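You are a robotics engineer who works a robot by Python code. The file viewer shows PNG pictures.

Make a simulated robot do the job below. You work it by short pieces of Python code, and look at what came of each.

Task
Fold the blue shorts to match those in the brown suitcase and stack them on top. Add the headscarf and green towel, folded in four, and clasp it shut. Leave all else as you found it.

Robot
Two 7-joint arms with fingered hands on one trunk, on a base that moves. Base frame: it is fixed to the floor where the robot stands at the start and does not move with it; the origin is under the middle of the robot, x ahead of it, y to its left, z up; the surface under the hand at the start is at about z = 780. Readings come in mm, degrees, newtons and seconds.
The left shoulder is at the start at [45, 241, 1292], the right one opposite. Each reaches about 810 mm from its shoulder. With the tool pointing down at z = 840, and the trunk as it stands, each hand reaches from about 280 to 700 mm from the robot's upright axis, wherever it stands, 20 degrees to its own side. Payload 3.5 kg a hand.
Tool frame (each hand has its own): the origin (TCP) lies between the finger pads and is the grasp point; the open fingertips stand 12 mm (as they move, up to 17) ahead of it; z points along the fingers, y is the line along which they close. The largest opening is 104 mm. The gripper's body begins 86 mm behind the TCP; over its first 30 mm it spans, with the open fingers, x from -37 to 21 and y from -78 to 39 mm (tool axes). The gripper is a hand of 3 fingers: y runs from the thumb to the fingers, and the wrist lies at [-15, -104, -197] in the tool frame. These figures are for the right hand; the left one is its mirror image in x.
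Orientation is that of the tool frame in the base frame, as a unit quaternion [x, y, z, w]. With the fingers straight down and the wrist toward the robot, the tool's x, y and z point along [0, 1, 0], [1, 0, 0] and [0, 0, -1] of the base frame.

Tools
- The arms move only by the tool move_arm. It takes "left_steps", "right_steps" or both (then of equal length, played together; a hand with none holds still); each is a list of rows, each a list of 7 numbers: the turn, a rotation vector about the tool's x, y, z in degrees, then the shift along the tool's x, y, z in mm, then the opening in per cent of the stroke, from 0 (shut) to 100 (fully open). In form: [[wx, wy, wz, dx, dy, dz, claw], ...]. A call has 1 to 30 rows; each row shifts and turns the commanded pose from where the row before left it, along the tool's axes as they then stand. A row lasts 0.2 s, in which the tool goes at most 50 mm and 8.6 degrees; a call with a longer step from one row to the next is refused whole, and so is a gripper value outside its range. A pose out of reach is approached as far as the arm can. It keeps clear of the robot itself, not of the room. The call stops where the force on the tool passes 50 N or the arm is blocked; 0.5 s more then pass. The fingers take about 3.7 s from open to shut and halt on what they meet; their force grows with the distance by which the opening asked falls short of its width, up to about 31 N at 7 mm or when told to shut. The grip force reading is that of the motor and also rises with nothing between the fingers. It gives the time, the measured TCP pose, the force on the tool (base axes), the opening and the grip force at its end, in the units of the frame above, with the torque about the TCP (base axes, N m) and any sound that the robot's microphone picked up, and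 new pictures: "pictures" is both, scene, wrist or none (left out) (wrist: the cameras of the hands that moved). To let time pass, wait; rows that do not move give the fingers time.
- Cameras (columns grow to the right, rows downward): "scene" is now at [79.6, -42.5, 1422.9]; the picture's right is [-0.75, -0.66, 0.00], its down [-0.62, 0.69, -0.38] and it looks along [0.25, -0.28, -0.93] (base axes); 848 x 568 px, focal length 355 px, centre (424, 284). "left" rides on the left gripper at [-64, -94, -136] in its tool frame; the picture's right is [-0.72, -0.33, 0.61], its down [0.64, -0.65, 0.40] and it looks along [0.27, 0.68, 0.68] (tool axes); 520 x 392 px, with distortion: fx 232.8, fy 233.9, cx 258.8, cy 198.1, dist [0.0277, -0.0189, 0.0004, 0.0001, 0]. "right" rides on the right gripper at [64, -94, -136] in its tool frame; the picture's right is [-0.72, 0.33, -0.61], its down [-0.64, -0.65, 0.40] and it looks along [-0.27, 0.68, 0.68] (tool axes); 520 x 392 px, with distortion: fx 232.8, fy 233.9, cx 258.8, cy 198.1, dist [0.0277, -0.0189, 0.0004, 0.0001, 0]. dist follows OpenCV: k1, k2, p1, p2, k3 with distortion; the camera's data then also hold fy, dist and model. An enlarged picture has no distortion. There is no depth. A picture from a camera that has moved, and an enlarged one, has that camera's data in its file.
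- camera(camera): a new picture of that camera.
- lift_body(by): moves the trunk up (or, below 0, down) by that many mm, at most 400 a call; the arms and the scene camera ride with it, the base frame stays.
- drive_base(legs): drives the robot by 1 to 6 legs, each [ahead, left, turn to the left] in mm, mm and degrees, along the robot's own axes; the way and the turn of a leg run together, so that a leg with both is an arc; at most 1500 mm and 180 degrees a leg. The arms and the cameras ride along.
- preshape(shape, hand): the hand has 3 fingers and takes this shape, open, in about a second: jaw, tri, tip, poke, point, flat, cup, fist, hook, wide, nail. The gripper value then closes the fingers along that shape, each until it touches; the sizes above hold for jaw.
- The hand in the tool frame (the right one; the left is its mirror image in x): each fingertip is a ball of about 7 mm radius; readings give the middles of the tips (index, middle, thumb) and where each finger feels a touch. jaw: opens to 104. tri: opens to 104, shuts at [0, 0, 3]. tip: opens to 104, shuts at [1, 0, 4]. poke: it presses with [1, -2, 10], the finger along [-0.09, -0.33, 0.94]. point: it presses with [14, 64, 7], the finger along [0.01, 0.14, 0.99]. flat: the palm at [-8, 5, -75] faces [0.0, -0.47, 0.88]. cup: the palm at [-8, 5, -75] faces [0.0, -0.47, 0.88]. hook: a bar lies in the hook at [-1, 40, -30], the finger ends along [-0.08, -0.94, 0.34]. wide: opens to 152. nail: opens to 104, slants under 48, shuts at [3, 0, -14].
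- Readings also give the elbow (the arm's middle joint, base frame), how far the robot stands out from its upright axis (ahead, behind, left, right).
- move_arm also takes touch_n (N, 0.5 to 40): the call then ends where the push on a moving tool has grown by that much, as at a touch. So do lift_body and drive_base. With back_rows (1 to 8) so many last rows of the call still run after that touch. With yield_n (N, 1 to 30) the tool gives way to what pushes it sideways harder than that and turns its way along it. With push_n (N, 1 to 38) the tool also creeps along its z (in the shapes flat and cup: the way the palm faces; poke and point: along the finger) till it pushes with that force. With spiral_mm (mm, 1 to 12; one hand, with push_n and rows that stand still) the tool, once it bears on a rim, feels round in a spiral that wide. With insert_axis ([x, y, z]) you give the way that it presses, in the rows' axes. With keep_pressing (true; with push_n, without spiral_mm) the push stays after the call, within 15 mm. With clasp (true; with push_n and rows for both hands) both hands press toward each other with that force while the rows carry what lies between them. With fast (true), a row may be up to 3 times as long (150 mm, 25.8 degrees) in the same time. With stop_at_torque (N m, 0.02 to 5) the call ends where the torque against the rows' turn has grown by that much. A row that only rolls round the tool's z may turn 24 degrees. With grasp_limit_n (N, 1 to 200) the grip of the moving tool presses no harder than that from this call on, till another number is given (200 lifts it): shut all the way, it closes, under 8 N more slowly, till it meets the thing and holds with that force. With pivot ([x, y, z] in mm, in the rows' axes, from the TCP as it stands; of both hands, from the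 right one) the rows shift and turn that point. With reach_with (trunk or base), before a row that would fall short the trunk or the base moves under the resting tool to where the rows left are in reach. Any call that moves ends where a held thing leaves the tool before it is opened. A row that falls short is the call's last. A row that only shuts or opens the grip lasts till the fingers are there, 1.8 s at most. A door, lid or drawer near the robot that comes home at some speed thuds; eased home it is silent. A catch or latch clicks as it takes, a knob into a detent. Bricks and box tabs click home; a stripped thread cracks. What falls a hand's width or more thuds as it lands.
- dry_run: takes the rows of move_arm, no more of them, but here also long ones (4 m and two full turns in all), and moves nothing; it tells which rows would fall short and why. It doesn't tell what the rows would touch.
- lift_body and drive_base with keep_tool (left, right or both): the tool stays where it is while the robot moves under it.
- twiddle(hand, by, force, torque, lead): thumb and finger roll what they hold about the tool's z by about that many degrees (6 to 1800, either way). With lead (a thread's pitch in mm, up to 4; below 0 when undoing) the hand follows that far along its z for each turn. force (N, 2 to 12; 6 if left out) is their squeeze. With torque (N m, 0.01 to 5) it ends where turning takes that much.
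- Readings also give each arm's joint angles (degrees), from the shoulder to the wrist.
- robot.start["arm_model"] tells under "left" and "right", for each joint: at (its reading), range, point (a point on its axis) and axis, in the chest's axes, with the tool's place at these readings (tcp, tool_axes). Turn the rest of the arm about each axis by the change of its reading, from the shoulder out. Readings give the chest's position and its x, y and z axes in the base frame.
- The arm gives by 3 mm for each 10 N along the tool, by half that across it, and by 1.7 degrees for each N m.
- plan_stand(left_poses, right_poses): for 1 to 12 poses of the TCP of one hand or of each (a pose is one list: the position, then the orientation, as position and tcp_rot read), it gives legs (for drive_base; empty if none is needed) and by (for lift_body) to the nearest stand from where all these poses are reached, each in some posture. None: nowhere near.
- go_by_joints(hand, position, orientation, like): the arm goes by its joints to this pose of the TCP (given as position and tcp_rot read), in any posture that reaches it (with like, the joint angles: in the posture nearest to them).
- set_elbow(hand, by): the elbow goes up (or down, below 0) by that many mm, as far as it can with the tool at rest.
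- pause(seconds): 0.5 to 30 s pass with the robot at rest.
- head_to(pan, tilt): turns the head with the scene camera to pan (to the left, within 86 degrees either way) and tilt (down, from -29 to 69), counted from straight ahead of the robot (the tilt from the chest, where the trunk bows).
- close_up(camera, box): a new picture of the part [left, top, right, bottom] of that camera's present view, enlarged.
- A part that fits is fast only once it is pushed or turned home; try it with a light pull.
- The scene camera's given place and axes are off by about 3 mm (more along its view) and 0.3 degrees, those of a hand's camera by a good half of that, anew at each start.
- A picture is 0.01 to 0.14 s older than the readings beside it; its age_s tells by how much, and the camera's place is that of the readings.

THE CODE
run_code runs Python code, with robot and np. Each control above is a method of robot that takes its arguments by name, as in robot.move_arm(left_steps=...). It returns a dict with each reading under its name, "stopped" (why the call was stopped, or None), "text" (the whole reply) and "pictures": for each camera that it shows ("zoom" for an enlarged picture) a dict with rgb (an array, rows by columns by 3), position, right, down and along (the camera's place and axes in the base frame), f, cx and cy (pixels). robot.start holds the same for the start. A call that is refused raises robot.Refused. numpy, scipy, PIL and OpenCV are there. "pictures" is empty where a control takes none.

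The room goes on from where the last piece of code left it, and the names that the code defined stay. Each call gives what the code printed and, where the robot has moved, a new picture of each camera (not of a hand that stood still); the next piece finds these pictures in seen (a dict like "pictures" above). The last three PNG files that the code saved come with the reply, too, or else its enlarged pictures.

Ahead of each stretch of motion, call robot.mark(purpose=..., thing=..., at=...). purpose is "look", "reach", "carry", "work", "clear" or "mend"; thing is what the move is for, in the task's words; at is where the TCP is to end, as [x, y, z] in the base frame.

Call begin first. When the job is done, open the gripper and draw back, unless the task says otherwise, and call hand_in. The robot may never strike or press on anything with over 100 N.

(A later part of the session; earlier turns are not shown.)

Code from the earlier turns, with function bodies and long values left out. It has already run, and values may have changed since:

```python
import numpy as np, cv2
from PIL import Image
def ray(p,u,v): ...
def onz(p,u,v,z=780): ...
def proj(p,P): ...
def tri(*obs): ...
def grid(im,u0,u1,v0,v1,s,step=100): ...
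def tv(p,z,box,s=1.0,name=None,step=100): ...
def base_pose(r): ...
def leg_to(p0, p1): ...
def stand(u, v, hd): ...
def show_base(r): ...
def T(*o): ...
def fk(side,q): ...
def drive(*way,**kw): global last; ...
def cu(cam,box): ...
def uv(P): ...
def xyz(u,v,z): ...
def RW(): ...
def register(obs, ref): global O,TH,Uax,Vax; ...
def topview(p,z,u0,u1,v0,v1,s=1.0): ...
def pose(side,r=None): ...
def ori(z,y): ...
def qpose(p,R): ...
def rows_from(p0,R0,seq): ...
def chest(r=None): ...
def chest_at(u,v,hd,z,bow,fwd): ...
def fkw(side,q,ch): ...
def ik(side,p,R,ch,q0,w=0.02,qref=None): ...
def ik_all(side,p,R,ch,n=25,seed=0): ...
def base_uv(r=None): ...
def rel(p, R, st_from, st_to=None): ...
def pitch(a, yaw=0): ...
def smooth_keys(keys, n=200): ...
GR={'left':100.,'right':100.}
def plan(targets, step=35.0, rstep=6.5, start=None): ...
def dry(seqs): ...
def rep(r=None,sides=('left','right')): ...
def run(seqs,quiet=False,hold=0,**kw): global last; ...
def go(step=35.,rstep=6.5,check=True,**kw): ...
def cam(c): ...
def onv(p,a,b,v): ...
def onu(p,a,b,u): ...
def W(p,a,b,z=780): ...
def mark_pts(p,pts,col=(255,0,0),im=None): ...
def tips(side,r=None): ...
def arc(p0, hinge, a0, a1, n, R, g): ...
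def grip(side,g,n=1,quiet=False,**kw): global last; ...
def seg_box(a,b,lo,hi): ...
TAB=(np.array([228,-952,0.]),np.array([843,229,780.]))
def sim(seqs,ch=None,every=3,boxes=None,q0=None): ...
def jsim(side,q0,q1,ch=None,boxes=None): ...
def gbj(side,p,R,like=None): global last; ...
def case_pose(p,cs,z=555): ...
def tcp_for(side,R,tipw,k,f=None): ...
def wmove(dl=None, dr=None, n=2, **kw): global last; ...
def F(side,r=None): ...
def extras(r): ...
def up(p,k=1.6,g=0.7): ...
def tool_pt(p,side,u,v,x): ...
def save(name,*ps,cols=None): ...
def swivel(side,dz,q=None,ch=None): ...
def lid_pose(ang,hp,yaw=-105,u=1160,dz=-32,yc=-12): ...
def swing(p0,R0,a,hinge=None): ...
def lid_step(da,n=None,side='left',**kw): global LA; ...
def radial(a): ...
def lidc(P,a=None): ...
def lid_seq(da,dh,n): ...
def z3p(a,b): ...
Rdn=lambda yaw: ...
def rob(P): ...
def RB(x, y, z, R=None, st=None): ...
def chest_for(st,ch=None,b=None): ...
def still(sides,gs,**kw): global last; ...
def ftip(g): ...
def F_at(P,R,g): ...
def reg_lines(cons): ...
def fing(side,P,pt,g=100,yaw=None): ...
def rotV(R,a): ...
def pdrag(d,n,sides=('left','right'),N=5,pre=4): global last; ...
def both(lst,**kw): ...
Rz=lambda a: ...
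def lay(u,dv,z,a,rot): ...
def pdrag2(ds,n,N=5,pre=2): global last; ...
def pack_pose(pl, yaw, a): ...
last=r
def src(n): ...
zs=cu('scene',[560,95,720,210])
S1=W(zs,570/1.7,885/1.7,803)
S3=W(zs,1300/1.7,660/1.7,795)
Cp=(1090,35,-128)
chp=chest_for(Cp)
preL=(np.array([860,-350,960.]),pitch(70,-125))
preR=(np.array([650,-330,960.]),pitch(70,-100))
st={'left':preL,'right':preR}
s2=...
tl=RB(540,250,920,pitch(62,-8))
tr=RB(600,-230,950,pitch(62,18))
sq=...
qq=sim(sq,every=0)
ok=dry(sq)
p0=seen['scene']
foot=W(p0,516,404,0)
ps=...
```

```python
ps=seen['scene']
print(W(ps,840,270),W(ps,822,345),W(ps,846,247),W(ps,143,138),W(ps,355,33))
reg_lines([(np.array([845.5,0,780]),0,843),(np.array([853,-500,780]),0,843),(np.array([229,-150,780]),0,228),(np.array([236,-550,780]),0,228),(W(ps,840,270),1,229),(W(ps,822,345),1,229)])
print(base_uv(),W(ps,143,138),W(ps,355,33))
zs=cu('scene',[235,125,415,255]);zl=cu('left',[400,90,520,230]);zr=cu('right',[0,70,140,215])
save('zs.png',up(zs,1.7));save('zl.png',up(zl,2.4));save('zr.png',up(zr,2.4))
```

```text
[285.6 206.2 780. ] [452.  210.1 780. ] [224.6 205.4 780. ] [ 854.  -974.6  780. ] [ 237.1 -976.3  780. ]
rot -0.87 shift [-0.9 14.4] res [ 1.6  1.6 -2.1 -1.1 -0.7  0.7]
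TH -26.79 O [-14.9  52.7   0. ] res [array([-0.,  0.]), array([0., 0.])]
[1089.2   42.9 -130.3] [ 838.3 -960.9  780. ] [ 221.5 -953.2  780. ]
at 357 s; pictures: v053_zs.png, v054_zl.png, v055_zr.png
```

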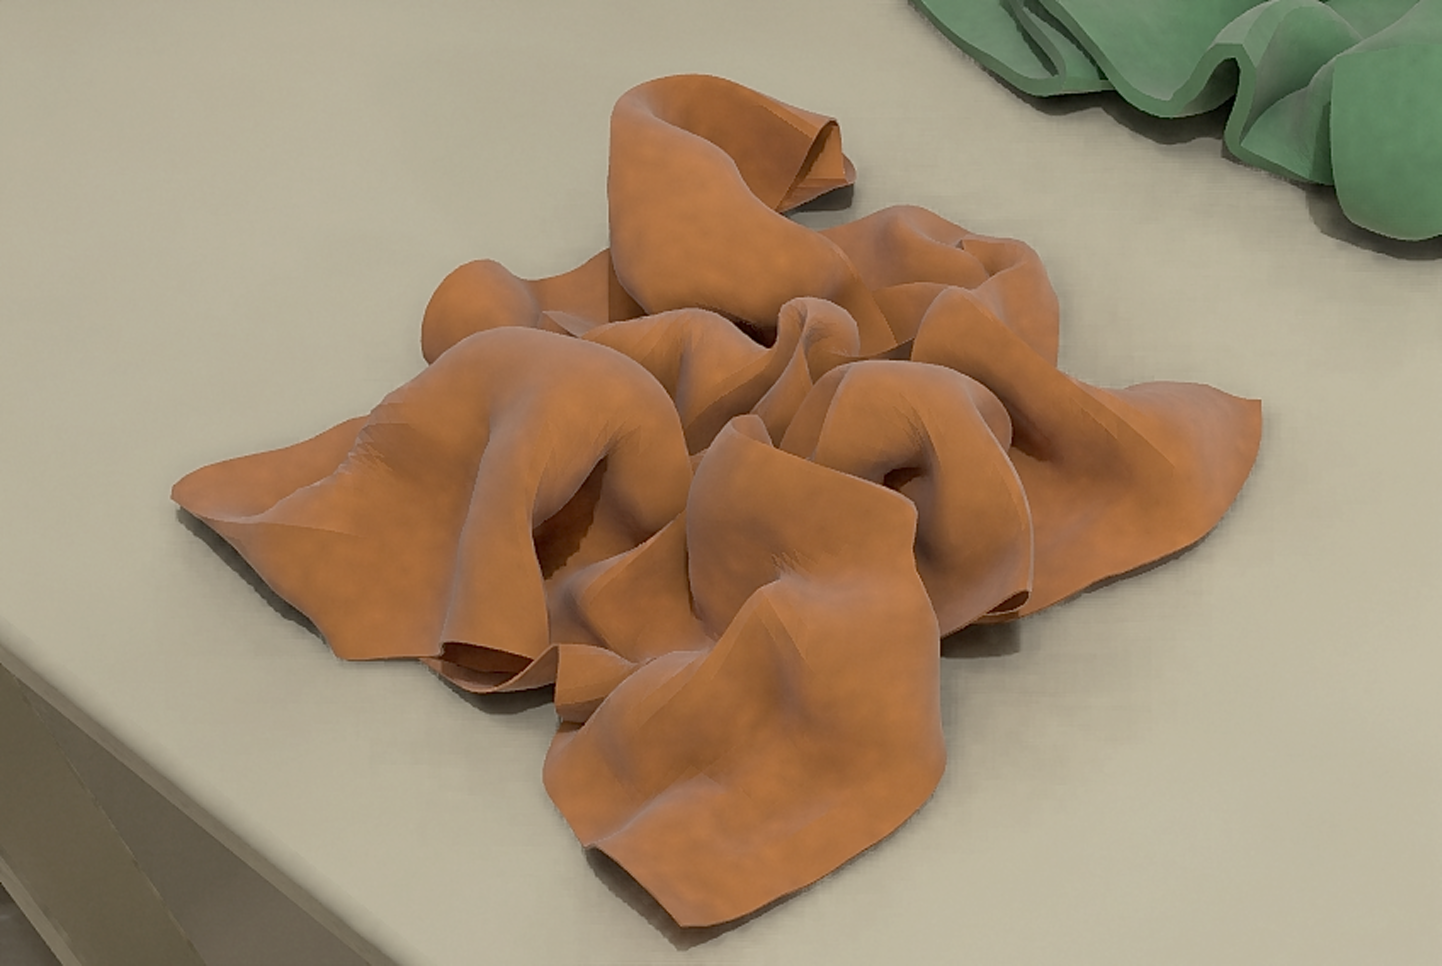

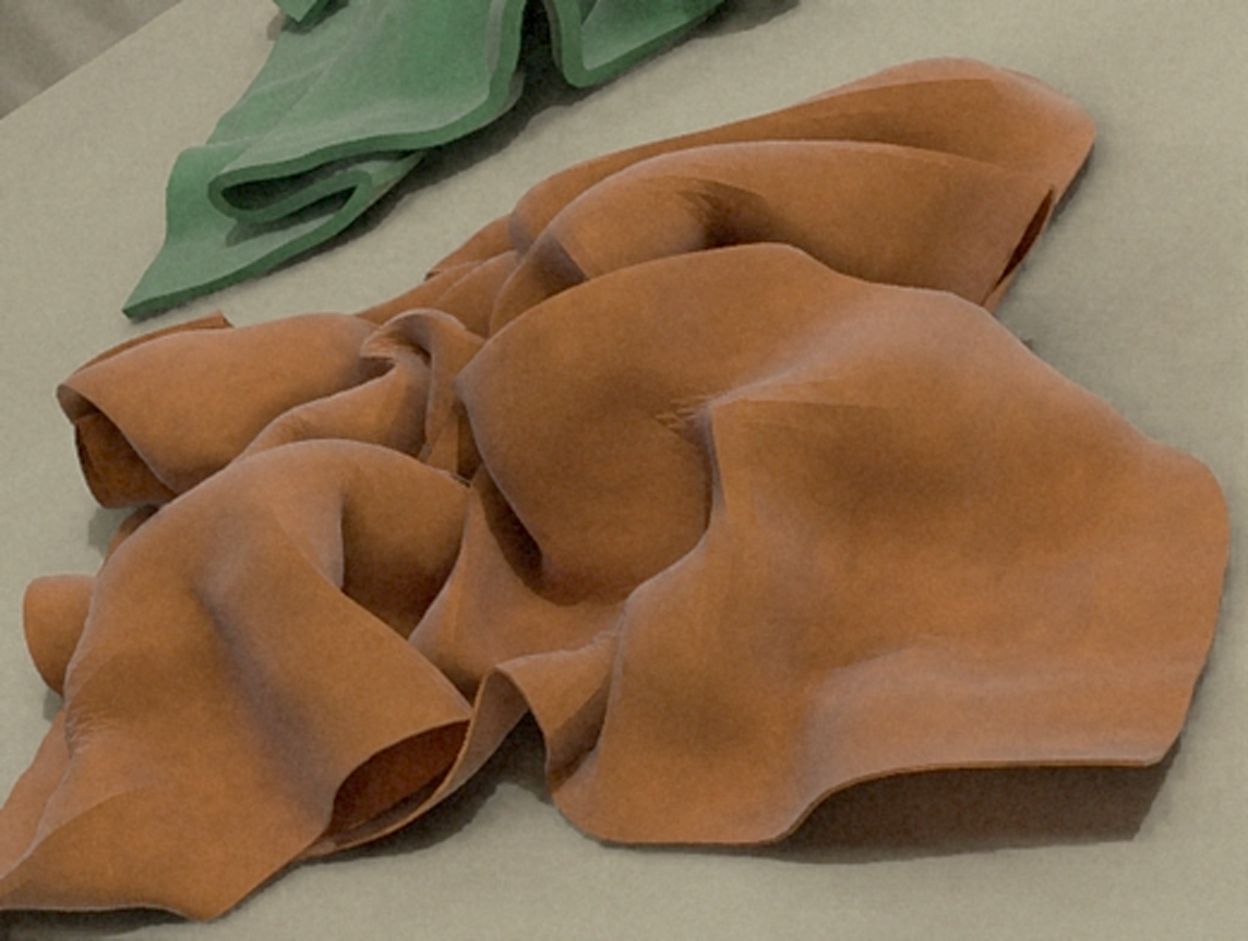

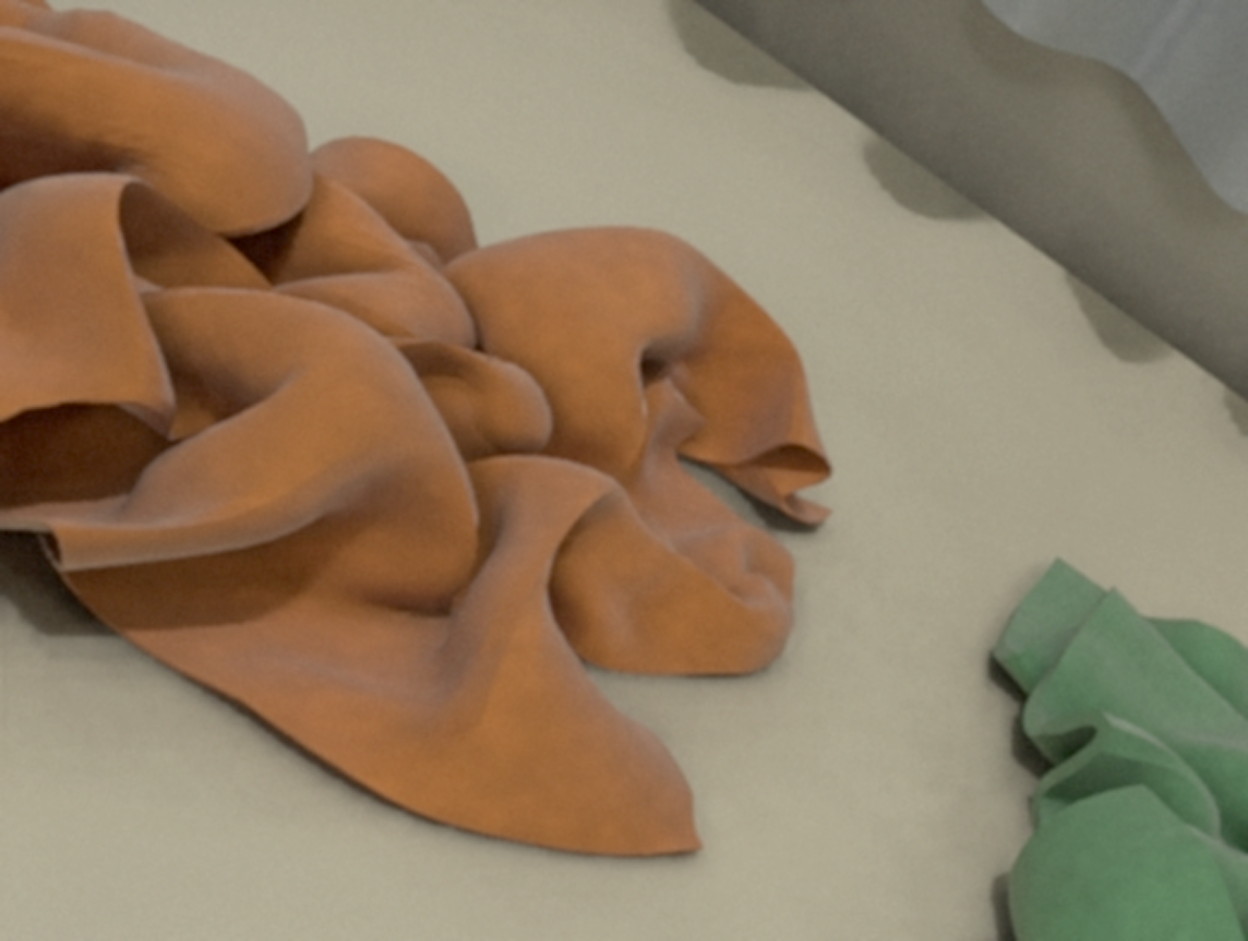

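```python
k=1.7;h=2.4
print('S1',T((zs,684/k,926/k),(zl,1162/h,762/h)))
print('S1 edge bend',T((zs,587/k,847/k),(zl,865/h,772/h)))
print('S1 edge right',T((zs,945/k,765/k),(zl,1205/h,465/h)))
print('S3',T((zs,1261/k,400/k),(zr,701/h,850/h)))
print('roll',T((zs,1028/k,592/k),(zr,58/h,565/h)))
print('S4',T((zs,856/k,170/k),(zr,830/h,512/h)))
for a in [(1261,400),(1250,470),(1200,540),(1100,585),(1030,615),(1200,385),(1120,388),(1080,380)]: print(a,W(zs,a[0]/k,a[1]/k,783))
for a in [(701,850),(600,855),(440,825),(240,700),(130,630),(685,780),(620,710),(585,665)]: print(a,W(zr,a[0]/h,a[1]/h,783))
print('T4',T((zs,1345/k,55/k),(zr,1143/h,787/h)),'T1',T((zl,123/h,312/h),(zr,1057/h,559/h)))
print(W(zs,172/k,495/k,790))
Image.fromarray(tv(zs,786,(560,860,-700,-400),3.0,step=50)).save('tv.png')
```

```text
S1 (array([ 805. , -431.4,  797.8]), [2.3, 2.3])
S1 edge bend (array([ 807.3, -456.7,  806.4]), [2.7, 2.7])
S1 edge right (array([ 731.2, -429.3,  782.6]), [4.8, 4.8])
S3 (array([ 590.4, -458. ,  781.6]), [2.9, 2.9])
roll (array([ 691. , -437.7,  803.4]), [3.6, 3.6])
S4 (array([ 594.4, -604.4,  786.7]), [0.4, 0.4])
(1261, 400) [ 588.7 -460.1  783. ]
(1250, 470) [ 609.5 -445.1  783. ]
(1200, 540) [ 635.7 -438.1  783. ]
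(1100, 585) [ 662.7 -446.5  783. ]
(1030, 615) [ 680.8 -452.6  783. ]
(1200, 385) [ 594.6 -476.1  783. ]
(1120, 388) [ 608.7 -491.2  783. ]
(1080, 380) [ 613.2 -501.3  783. ]
(701, 850) [ 592.1 -452.1  783. ]
(600, 855) [ 607.8 -439.1  783. ]
(440, 825) [ 632.1 -430.9  783. ]
(240, 700) [ 665.8 -442.6  783. ]
(130, 630) [ 683.3 -449.   783. ]
(685, 780) [ 599.8 -471.6  783. ]
(620, 710) [ 615.9 -485.   783. ]
(585, 665) [ 625.3 -494.7  783. ]
T4 (array([ 512.2, -496.3,  822.1]), [3.0, 3.0]) T1 (array([ 527.5, -658.8,  784.1]), [0.7, 0.7])
[ 792.1 -638.9  790. ]
at 357 s; pictures: tv.png
```

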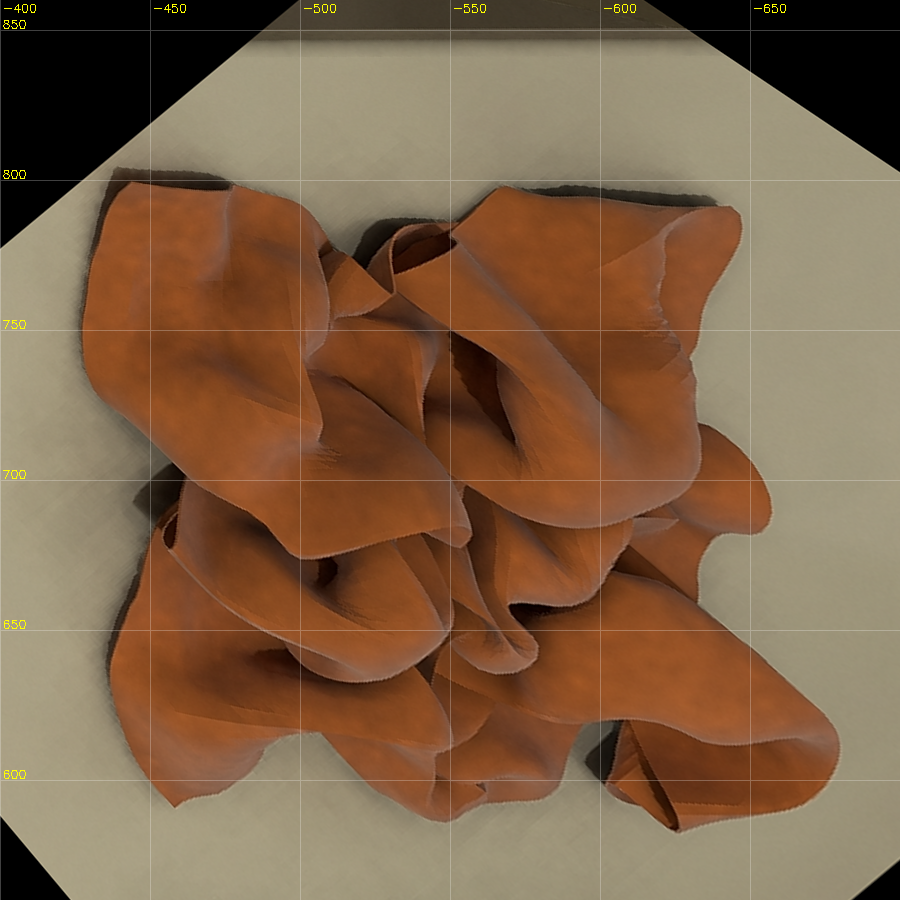

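```python
def dirv(a): a=np.radians(a);return np.array([np.cos(a),np.sin(a),0])
def pinch_pose(E,yaw,g=37,inn=44,z=780,pt=90):
    # E: point on the cloth edge; fingers 'inn' mm inside along yaw
    half=7.3+0.52*g
    P=np.array([E[0],E[1],0.])+dirv(yaw)*(inn-half);P[2]=z+11
    return P,pitch(pt,yaw),g
PR=pinch_pose((609,-439),-68);PL=pinch_pose((789,-430),-105)
print(PR[0],PL[0])
sq=plan({'left':[(PL[0]+[20,30,90],pitch(82,-110),37),(PL[0]+[0,0,25],PL[1],37),PL],'right':[(PR[0]+[-20,50,90],pitch(80,-75),37),(PR[0]+[0,0,25],PR[1],37),PR]})
qq=sim(sq,every=4);print(dry(sq))
for st in [(1089,43,-116),(1085,20,-120)]:
    ch=chest_for(st);print(st)
    s0={s:rel(*pose(s),base_uv(),st) for s in('left','right')}
    s2=plan({'left':[(PL[0]+[20,30,90],pitch(82,-110),37),(PL[0]+[0,0,25],PL[1],37),PL],'right':[(PR[0]+[-20,50,90],pitch(80,-75),37),(PR[0]+[0,0,25],PR[1],37),PR]},start=s0)
    sim(s2,ch=ch,every=0)
```

```text
[ 615.5 -455.2  791. ] [ 784.5 -446.9  791. ]
left 0 q [ 30.  34. -16. 135.  14. -80.  33.] err 0.0 elbow [1268. -368.  879.] clear 296
left 4 q [  44.   10.  -36.  123.  -10. -108.   44.] err 0.0 elbow [1124. -342.  870.] clear 250
left 8 q [  47.   -1.  -36.   98.  -13. -107.   53.] err 0.0 elbow [1070. -315.  878.] clear 195
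left 9 q [  45.   -0.  -36.   94.  -13. -102.   55.] err 0.0 elbow [1077. -310.  871.] clear 164
left min clear 164 max err 0.0 min margin 1 q end [  45.   -0.  -36.   94.  -13. -102.   55.] elbow [1077. -310.  871.]
right 0 q [ 41.  22.  -6. 115.  36. -76.  -2.] err 0.0 elbow [655.  75. 880.] clear 100
right 4 q [ 56.  15. -18.  88.  48. -78. -21.] err 0.0 elbow [645.   1. 921.] clear 141
right 8 q [ 76.  -2. -27.  37.  50. -71. -47.] err 0.0 elbow [ 678. -102. 1004.] clear 194
right 9 q [ 80.  -6. -26.  23.  51. -65. -54.] err 0.0 elbow [ 690. -117. 1021.] clear 164
right min clear 100 max err 0.0 min margin 17 q end [ 80.  -6. -26.  23.  51. -65. -54.] elbow [ 690. -117. 1021.]
DRY: every row is in reach
True
(1089, 43, -116)
left min clear 164 max err 0.0 min margin 7 q end [ 52. -15. -44.  75. -13. -93.  55.] elbow [1085. -281.  907.]
right min clear 98 max err 0.0 min margin 27 q end [ 59.  18. -20.  65.  50. -77. -38.] elbow [ 653. -105.  934.]
(1085, 20, -120)
left min clear 164 max err 0.0 min margin 4 q end [ 47. -11. -44.  85. -15. -98.  56.] elbow [1082. -302.  887.]
right min clear 98 max err 0.0 min margin 27 q end [ 59.  16. -22.  67.  50. -77. -37.] elbow [ 650. -105.  930.]
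at 357 s; pictures: scene
```

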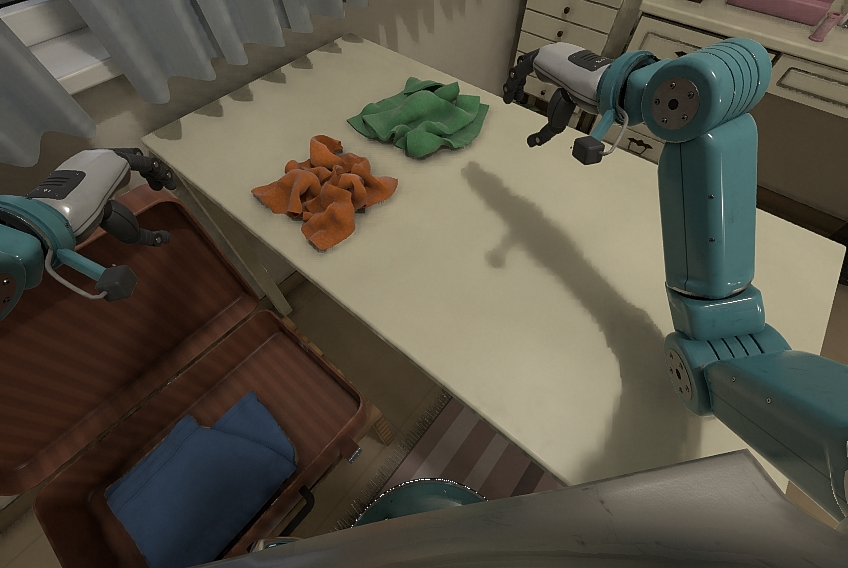

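```python
PR=pinch_pose((608,-439),-71);PL=pinch_pose((788,-430),-107)
sq=plan({'left':[(PL[0]+[25,10,85],pitch(76,-115),37),(PL[0]+[0,0,30],PL[1],37)],'right':[(PR[0]+[-20,50,90],pitch(80,-78),37),(PR[0]+[0,0,22],PR[1],37)]})
qq=sim(sq,every=0)
if dry(sq):
    robot.mark(purpose='reach',thing='headscarf corners',at=list(xyz(*PL[0])))
    r=run(sq)
    zs2=cu('scene',[260,120,440,270]);zl2=cu('left',[180,170,360,330]);zr2=cu('right',[160,170,340,330])
    save('h.png',up(zl2,1.5),up(zr2,1.5));save('zs.png',up(zs2,1.5))
```

```text
left min clear 194 max err 0.0 min margin 9 q end [  47.   -2.  -34.   97.  -13. -105.   50.] elbow [1067. -311.  878.]
right min clear 101 max err 0.0 min margin 19 q end [ 77.  -4. -27.  33.  48. -68. -45.] elbow [ 684. -108. 1009.]
DRY: every row is in reach
left p [ 782.6 -446.6  820.7] z [ 0. -0. -1.] y [-0.29 -0.96  0.  ] F [-0.   0.3 -0.3] open 39.1 grip 0.1 elb [1066. -308.  877.] q [  46.   -2.  -34.   97.  -14. -105.   50.]
right p [ 613.2 -455.2  812.7] z [-0.  0. -1.] y [ 0.32 -0.95 -0.  ] F [ 0.3 -1.2 -0.8] open 40.0 grip 0.1 elb [ 679. -106. 1013.] q [ 78.  -2. -34.  33.  54. -67. -44.]
t 360.0 stopped None {"left joints allow a turn about the tool's z of": [160.0, -40.0], "right joints allow a turn about the tool's z of": [80.0, 0.0], 'stops so far': 1}
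at 360 s; pictures: scene, right, left, v056_h.png, v057_zs.png
```

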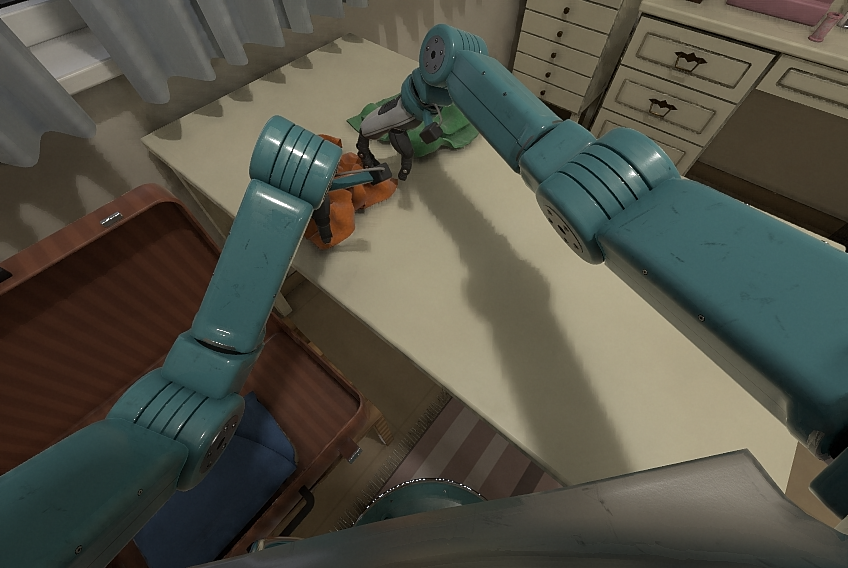

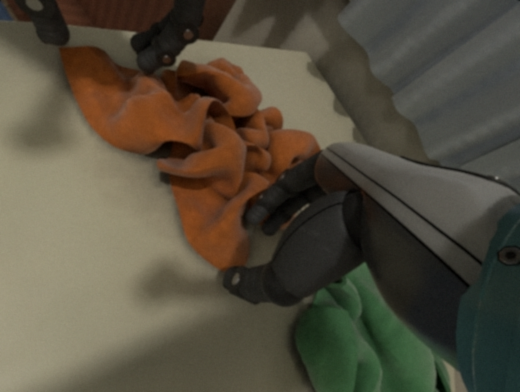

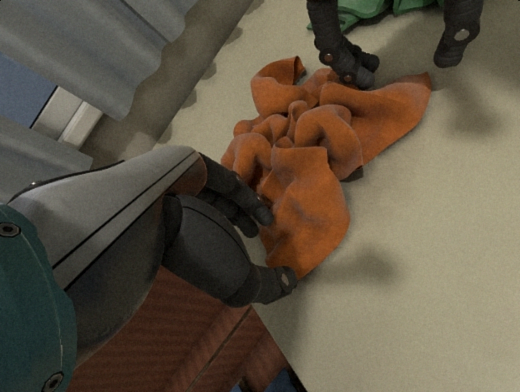

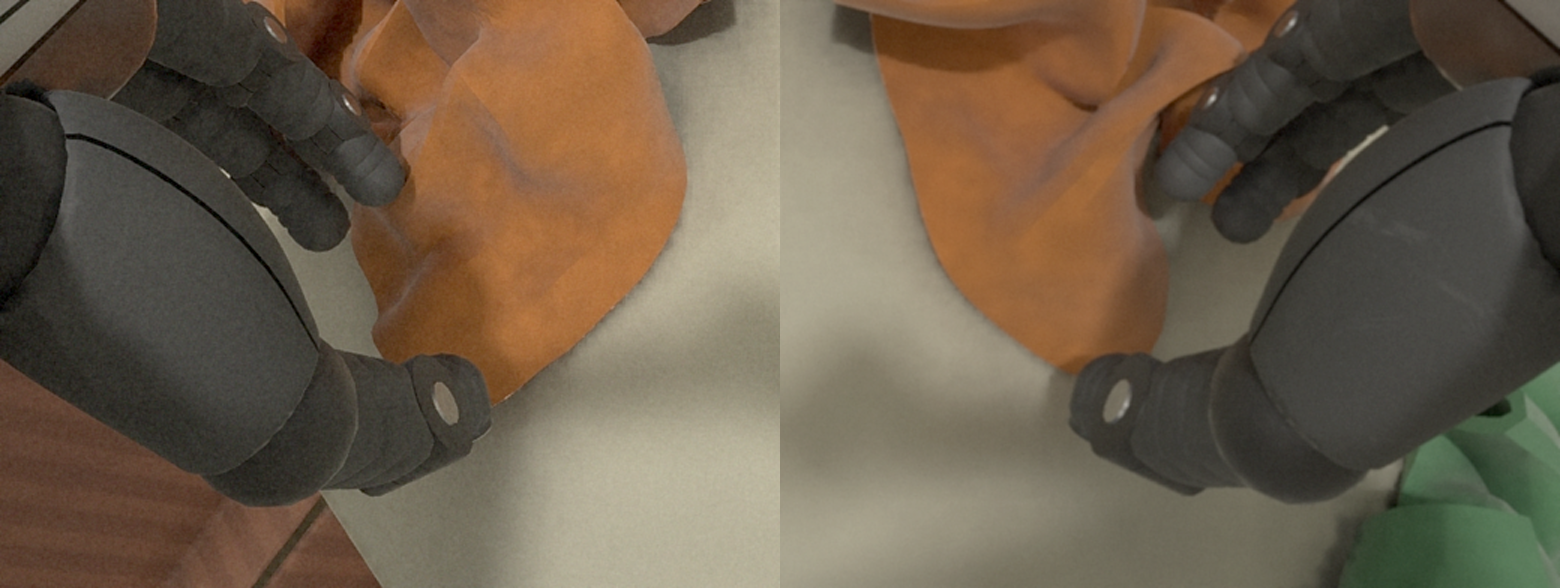

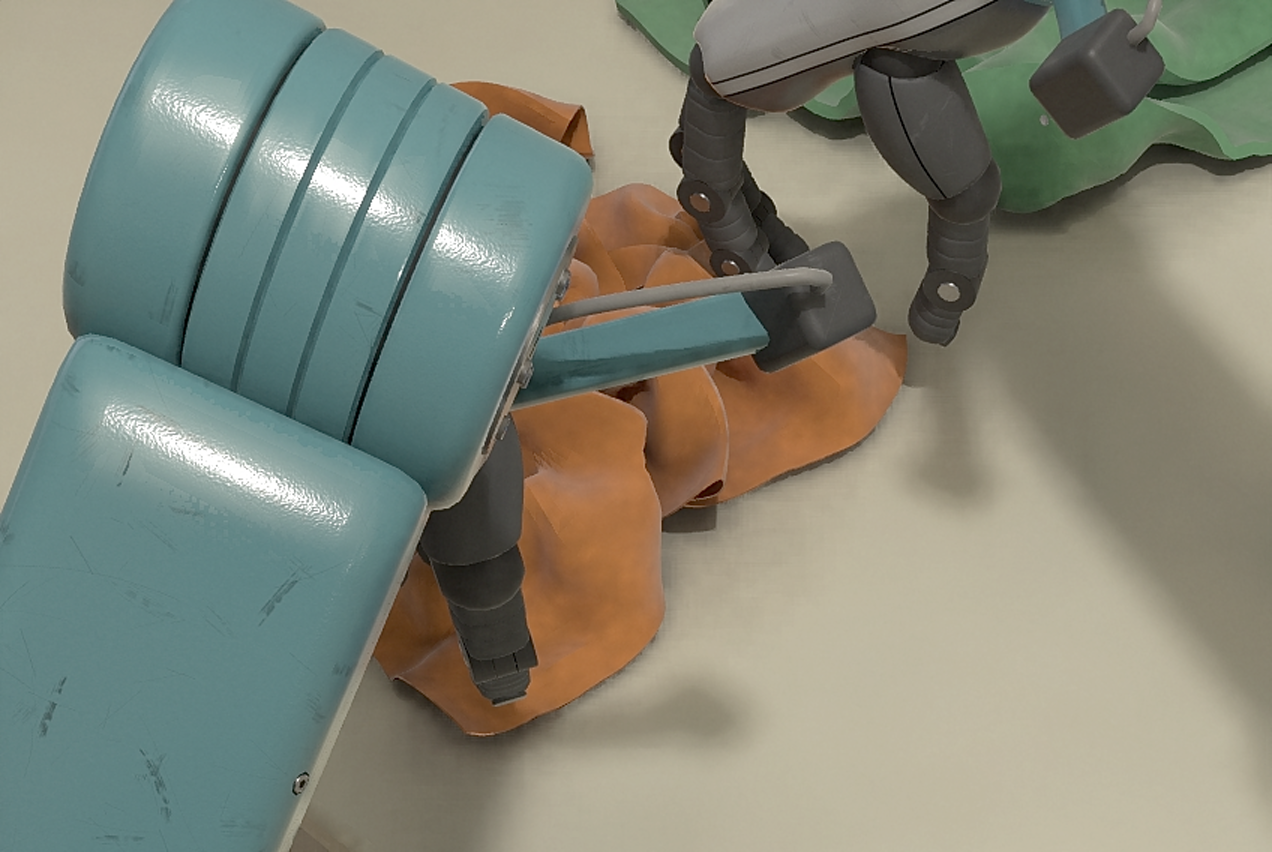

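```python
from PIL import ImageDraw
def mark_pts(p,pts,k=1.5,col=(0,255,255)):
    im=up(p,k);im=Image.fromarray(im) if isinstance(im,np.ndarray) else im
    d=ImageDraw.Draw(im)
    for P in pts:
        u,v=np.array(proj(p,P)).ravel()[:2]*k;d.ellipse([u-4,v-4,u+4,v+4],outline=col,width=2)
    return np.array(im)
tl_=np.array(tips('left'));tr_=np.array(tips('right'));print(tl_,tr_)
land=[np.array([t[0],t[1],782.]) for t in list(tl_)+list(tr_)]
landL=[np.array([t[0],t[1],z]) for t,z in zip(tl_,(802,804,790))]
save('h.png',mark_pts(zl2,landL),mark_pts(zr2,land[3:]))
save('zs.png',mark_pts(zs,land[3:]+landL,1.5))
```

```text
[[ 769.6 -469.8  816.3]
 [ 785.4 -475.3  816.3]
 [ 790.9 -420.8  818.1]] [[ 627.5 -477.1  809.2]
 [ 612.2 -483.9  809. ]
 [ 604.6 -428.6  809.9]]
Traceback (most recent call last):
  File "code116", line 11, in <module>
    save('h.png',mark_pts(zl2,landL),mark_pts(zr2,land[3:]))
                 ~~~~~~~~^^^^^^^^^^^
  File "code116", line 6, in mark_pts
    u,v=np.array(proj(p,P)).ravel()[:2]*k;d.ellipse([u-4,v-4,u+4,v+4],outline=col,width=2)
        ~~~~~~~~^^^^^^^^^^^
ValueError: setting an array element with a sequence. The requested array has an inhomogeneous shape after 2 dimensions. The detected shape was (2, 1) + inhomogeneous part.
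at 360 s; pictures: none, as the robot has not moved
```

```python
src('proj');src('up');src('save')
def mark_pts(p,pts,k=1.5,col=(0,255,255)):
    im=up(p,k);im=Image.fromarray(im) if isinstance(im,np.ndarray) else im
    d=ImageDraw.Draw(im)
    for P in pts:
        u,v=np.array(proj(p,P)[0]).ravel()[:2]*k;d.ellipse([u-4,v-4,u+4,v+4],outline=col,width=2)
    return np.array(im)
save('h.png',mark_pts(zl2,landL),mark_pts(zr2,land[3:]))
save('zs.png',mark_pts(zs,land[3:]+landL,1.5))
```

```text
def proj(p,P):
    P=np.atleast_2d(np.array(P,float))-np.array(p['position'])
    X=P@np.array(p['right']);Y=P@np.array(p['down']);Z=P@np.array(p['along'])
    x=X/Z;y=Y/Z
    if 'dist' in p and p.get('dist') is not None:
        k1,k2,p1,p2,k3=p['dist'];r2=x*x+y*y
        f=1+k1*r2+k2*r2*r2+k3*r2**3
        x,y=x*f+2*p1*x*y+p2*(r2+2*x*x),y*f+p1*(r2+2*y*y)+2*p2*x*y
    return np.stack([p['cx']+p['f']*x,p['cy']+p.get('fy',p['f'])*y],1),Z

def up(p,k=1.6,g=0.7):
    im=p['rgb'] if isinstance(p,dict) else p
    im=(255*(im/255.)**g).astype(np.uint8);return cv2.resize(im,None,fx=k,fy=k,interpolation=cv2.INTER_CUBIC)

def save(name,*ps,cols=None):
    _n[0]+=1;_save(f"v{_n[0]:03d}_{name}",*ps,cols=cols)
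at 360 s; pictures: v058_h.png, v059_zs.png
```

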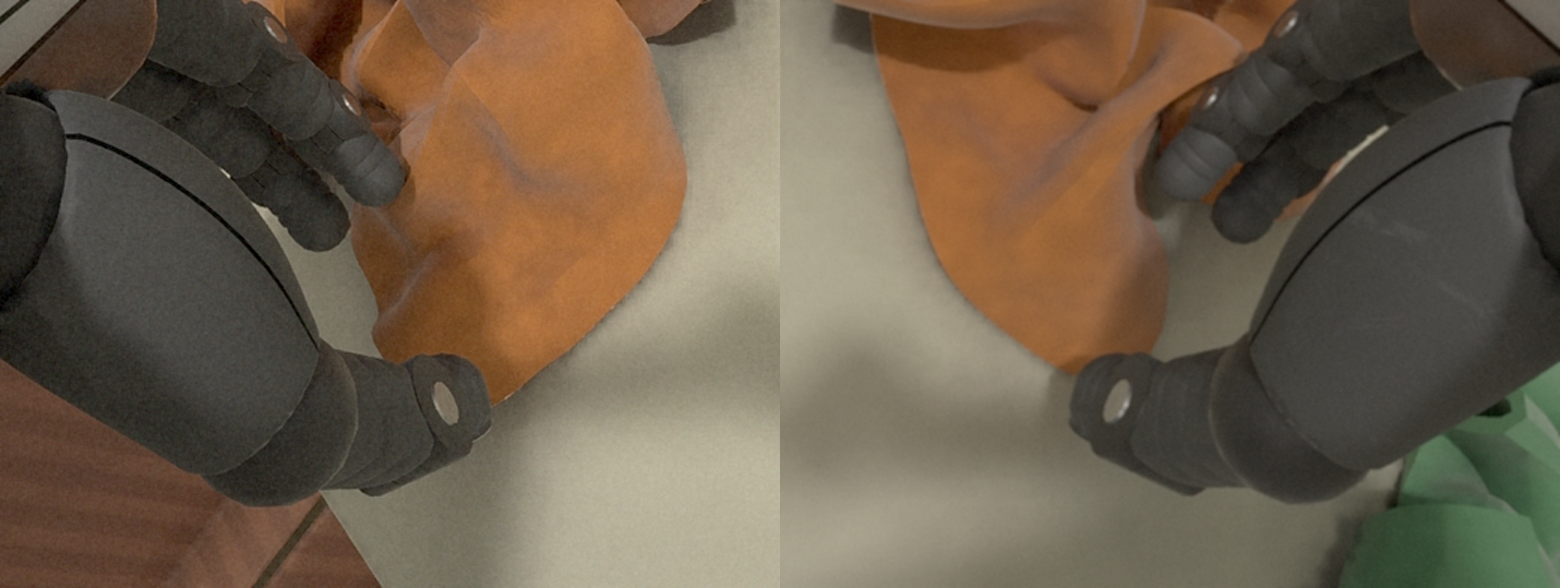

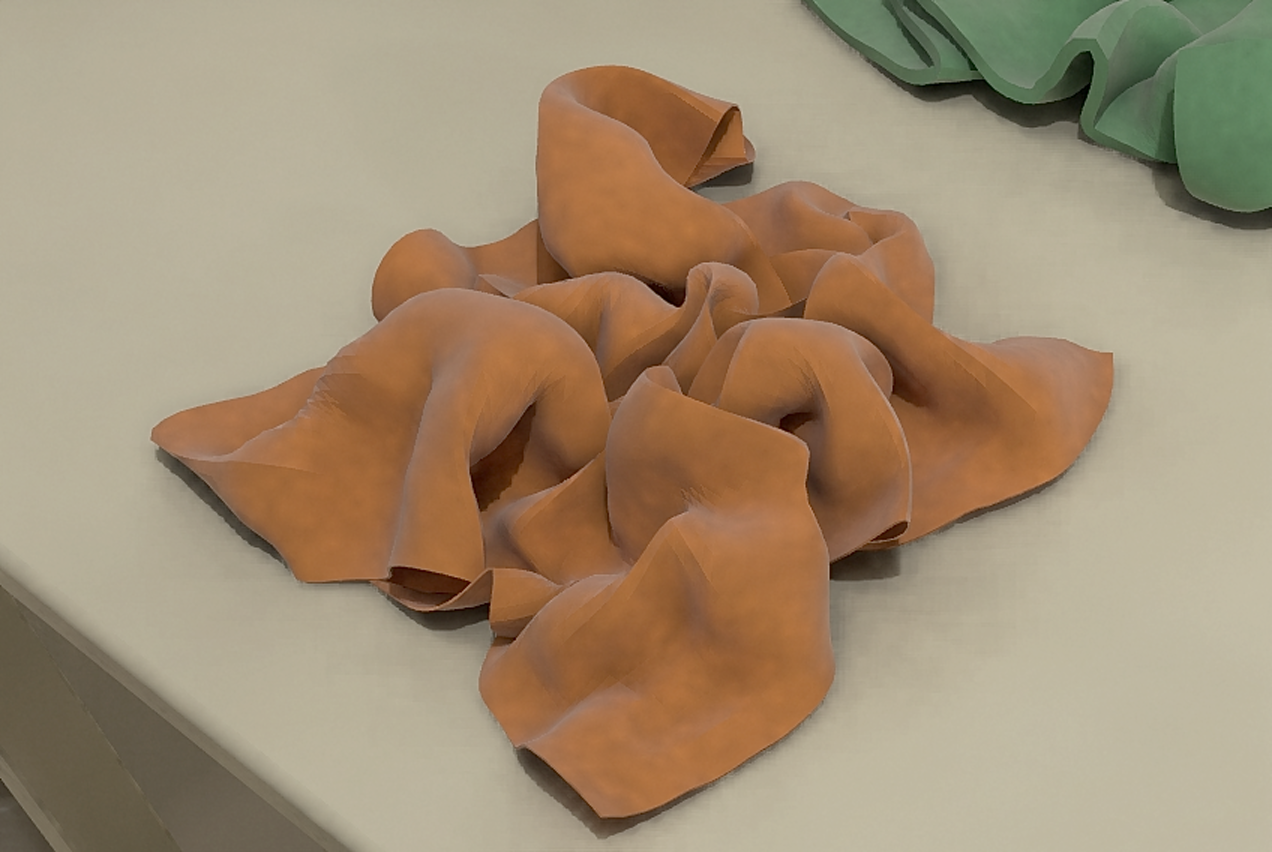

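```python
def mark_pts(p,pts,k=1.5,col=(0,255,255)):
    im=up(p,k);im=Image.fromarray(im) if isinstance(im,np.ndarray) else im
    d=ImageDraw.Draw(im)
    for P in pts:
        u,v=np.array(proj(p,xyz(*P))[0]).ravel()[:2]*k;d.ellipse([u-4,v-4,u+4,v+4],outline=col,width=2)
    return np.array(im)
save('h.png',mark_pts(zl2,landL),mark_pts(zr2,land[3:]))
save('zs.png',mark_pts(zs,land[3:]+landL,1.5))
```

```text
at 360 s; pictures: v060_h.png, v061_zs.png
```

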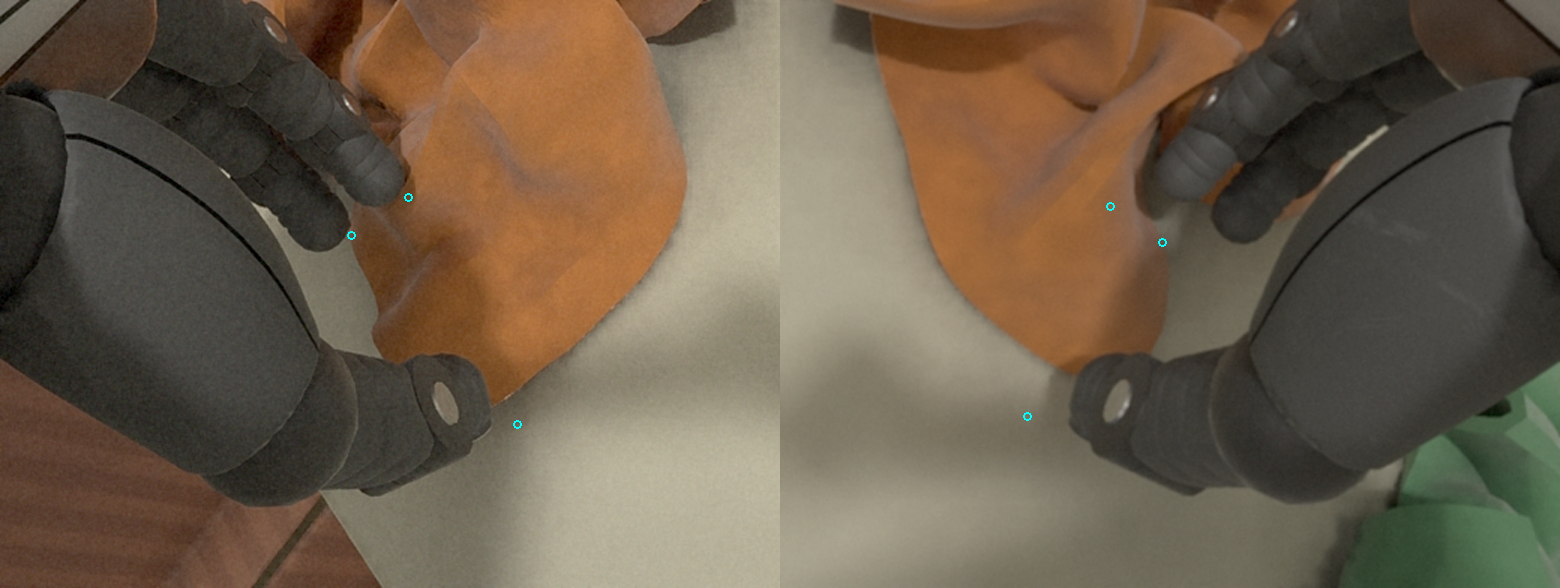

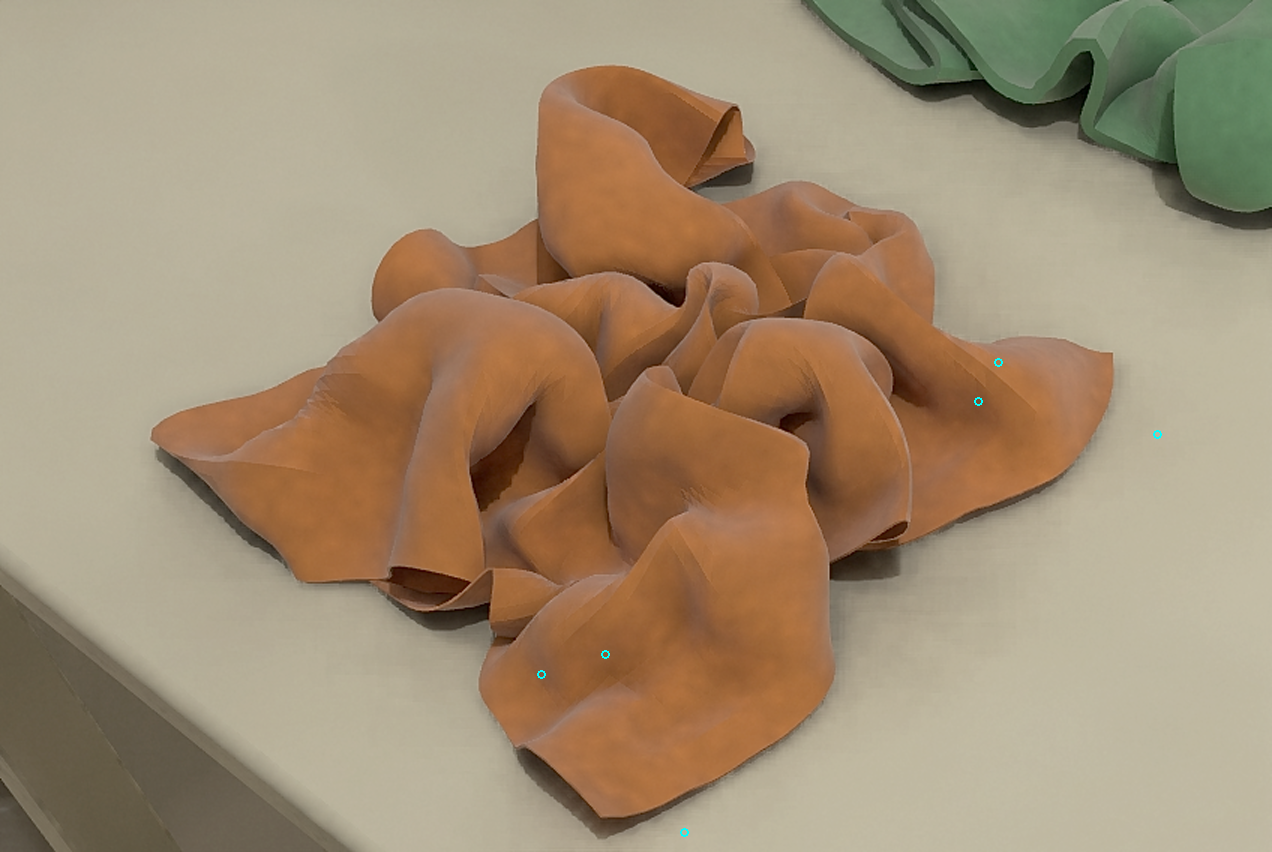

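```python
pl,Rl=pose('left');pr,Rr=pose('right')
a=pl+Rl@[-2,1,0];a[2]=794
b=pr+Rr@[6,3,0];b[2]=794
sq=plan({'left':[(a,PL[1],37)],'right':[(b,PR[1],37)]},step=10)
print(dry(plan({'left':[(a-[0,0,8],PL[1],37)],'right':[(b-[0,0,8],PR[1],37)]},step=10)))
robot.mark(purpose='reach',thing='headscarf corners',at=list(xyz(*a)))
r=run(sq)
r=still(('left','right'),[37]*4,push_n=7);rep(r)
print({k:v for k,v in r.items() if 'touch' in k or 'feel' in k})
save('h.png',up(cu('left',[180,170,360,330]),1.5),up(cu('right',[160,170,340,330]),1.5))
```

```text
DRY: every row is in reach
True
left p [ 780.9 -446.5  794.4] z [ 0. -0. -1.] y [-0.29 -0.96  0.  ] F [-0.4  0.4  0.1] open 39.1 grip 0.2 elb [1074. -306.  871.] q [  44.   -1.  -35.   95.  -14. -101.   52.]
right p [ 619.8 -456.2  794.5] z [-0.  0. -1.] y [ 0.32 -0.95 -0.  ] F [ 0.3 -0.8 -0.5] open 40.0 grip 0.1 elb [ 679. -105. 1009.] q [ 78.  -2. -40.  32.  60. -63. -44.]
t 361.0 stopped None {"left joints allow a turn about the tool's z of": [150.0, -50.0], "right joints allow a turn about the tool's z of": [100.0, 0.0], 'stops so far': 1}
left p [ 780.  -447.   792.4] z [-0.01 -0.   -1.  ] y [-0.29 -0.96  0.  ] F [ 0.6  0.2 10. ] open 37.7 grip 0.1 elb [1075. -306.  870.] q [  44.   -1.  -35.   94.  -14. -100.   53.]
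right p [ 619.9 -456.5  791.8] z [ 0.   -0.01 -1.  ] y [ 0.33 -0.94  0.01] F [-0.5 -0.4  6.9] open 40.6 grip 0.1 elb [ 681. -106. 1010.] q [ 78.  -2. -39.  30.  60. -62. -46.]
t 362.3 stopped None {'left_mean force': [0.24, 0.0, 5.57], 'left_touch': [None, None, [-3.9, -30.4, 12.1]], 'right_mean force': [-0.26, -0.37, 4.8], 'right_touch': [None, None, [3.5, -30.3, 11.4]], "left joints allow a turn about the tool's z of": [150.0, -60.0], "right joints allow a turn about the tool's z of": [100.0, 0.0], 'stops so far': 1}
{'left_touch': [None, None, [-3.9, -30.4, 12.1]], 'right_touch': [None, None, [3.5, -30.3, 11.4]]}
at 362 s; pictures: scene, right, left, v062_h.png
```

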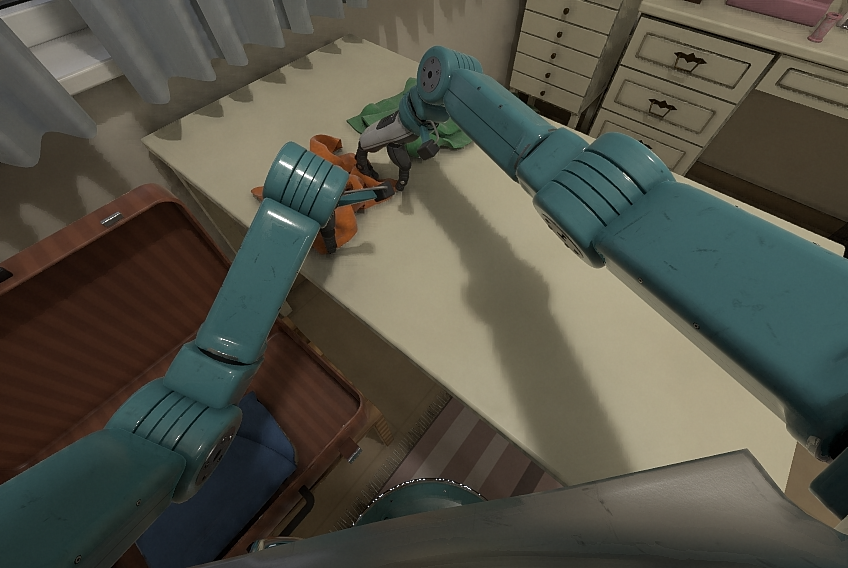

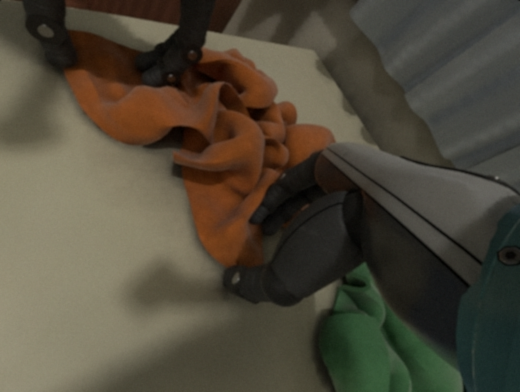

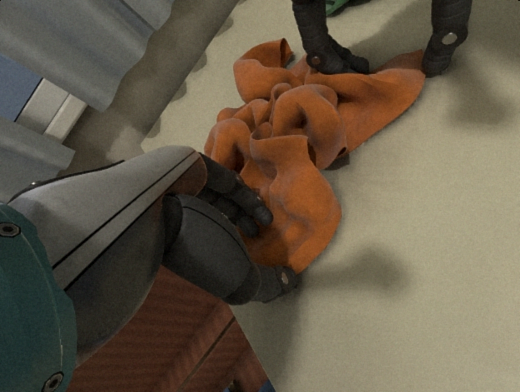

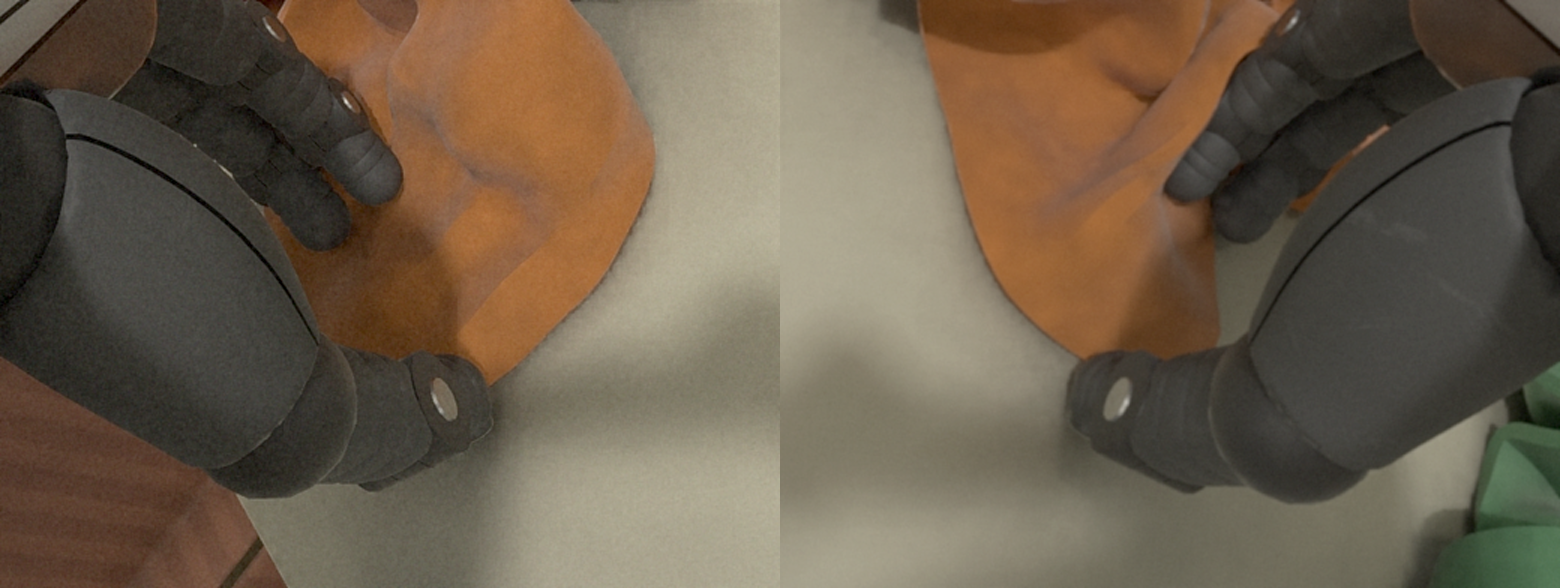

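```python
robot.mark(purpose='work',thing='pinch headscarf corners',at=list(xyz(*pose('left')[0])))
rows=[[0.8,0,0,0,0,0,37],[0.8,0,0,0,0,0,37],[0,0,0,0,0,0,37]]+[[0,0,0,0,0,0,float(g)] for g in np.linspace(33,0,9)]+[[0,0,0,0,0,0,0]]
r=robot.move_arm(left_steps=rows,right_steps=rows,push_n=6);last=r;GR['left']=GR['right']=0;rep(r)
save('h.png',up(cu('left',[180,170,360,330]),1.5),up(cu('right',[160,170,340,330]),1.5))
save('g.png',up(cu('left',[340,20,480,130]),1.5),up(cu('right',[30,0,190,130]),1.5))
```

```text
left p [ 779.9 -447.   792.7] z [ 0.    0.02 -1.  ] y [-0.29 -0.96 -0.02] F [-0.   1.3  4.7] open 27.8 grip 0.1 elb [1072. -306.  872.] q [  45.   -2.  -34.   94.  -13. -101.   52.]
right p [ 620.5 -457.6  792.5] z [-0.    0.01 -1.  ] y [ 0.33 -0.94 -0.01] F [ 0.  -0.5 -0.4] open 25.5 grip 14.5 elb [ 685. -112. 1017.] q [ 79.  -3. -40.  27.  60. -62. -46.]
t 364.0 stopped stopped in row 5 (left hand): the held thing left the tool; the commanded pose is now the measured one {'left_mean force': [-0.64, 0.13, 4.13], 'right_mean force': [0.1, -0.91, 6.07], "left joints allow a turn about the tool's z of": [150.0, -50.0], "right joints allow a turn about the tool's z of": [100.0, 0.0], 'stops so far': 1, 'stopped in row 5 (left hand)': 'the held thing left the tool; the commanded pose is now the measured one'}
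at 364 s; pictures: scene, right, left, v063_h.png, v064_g.png
```

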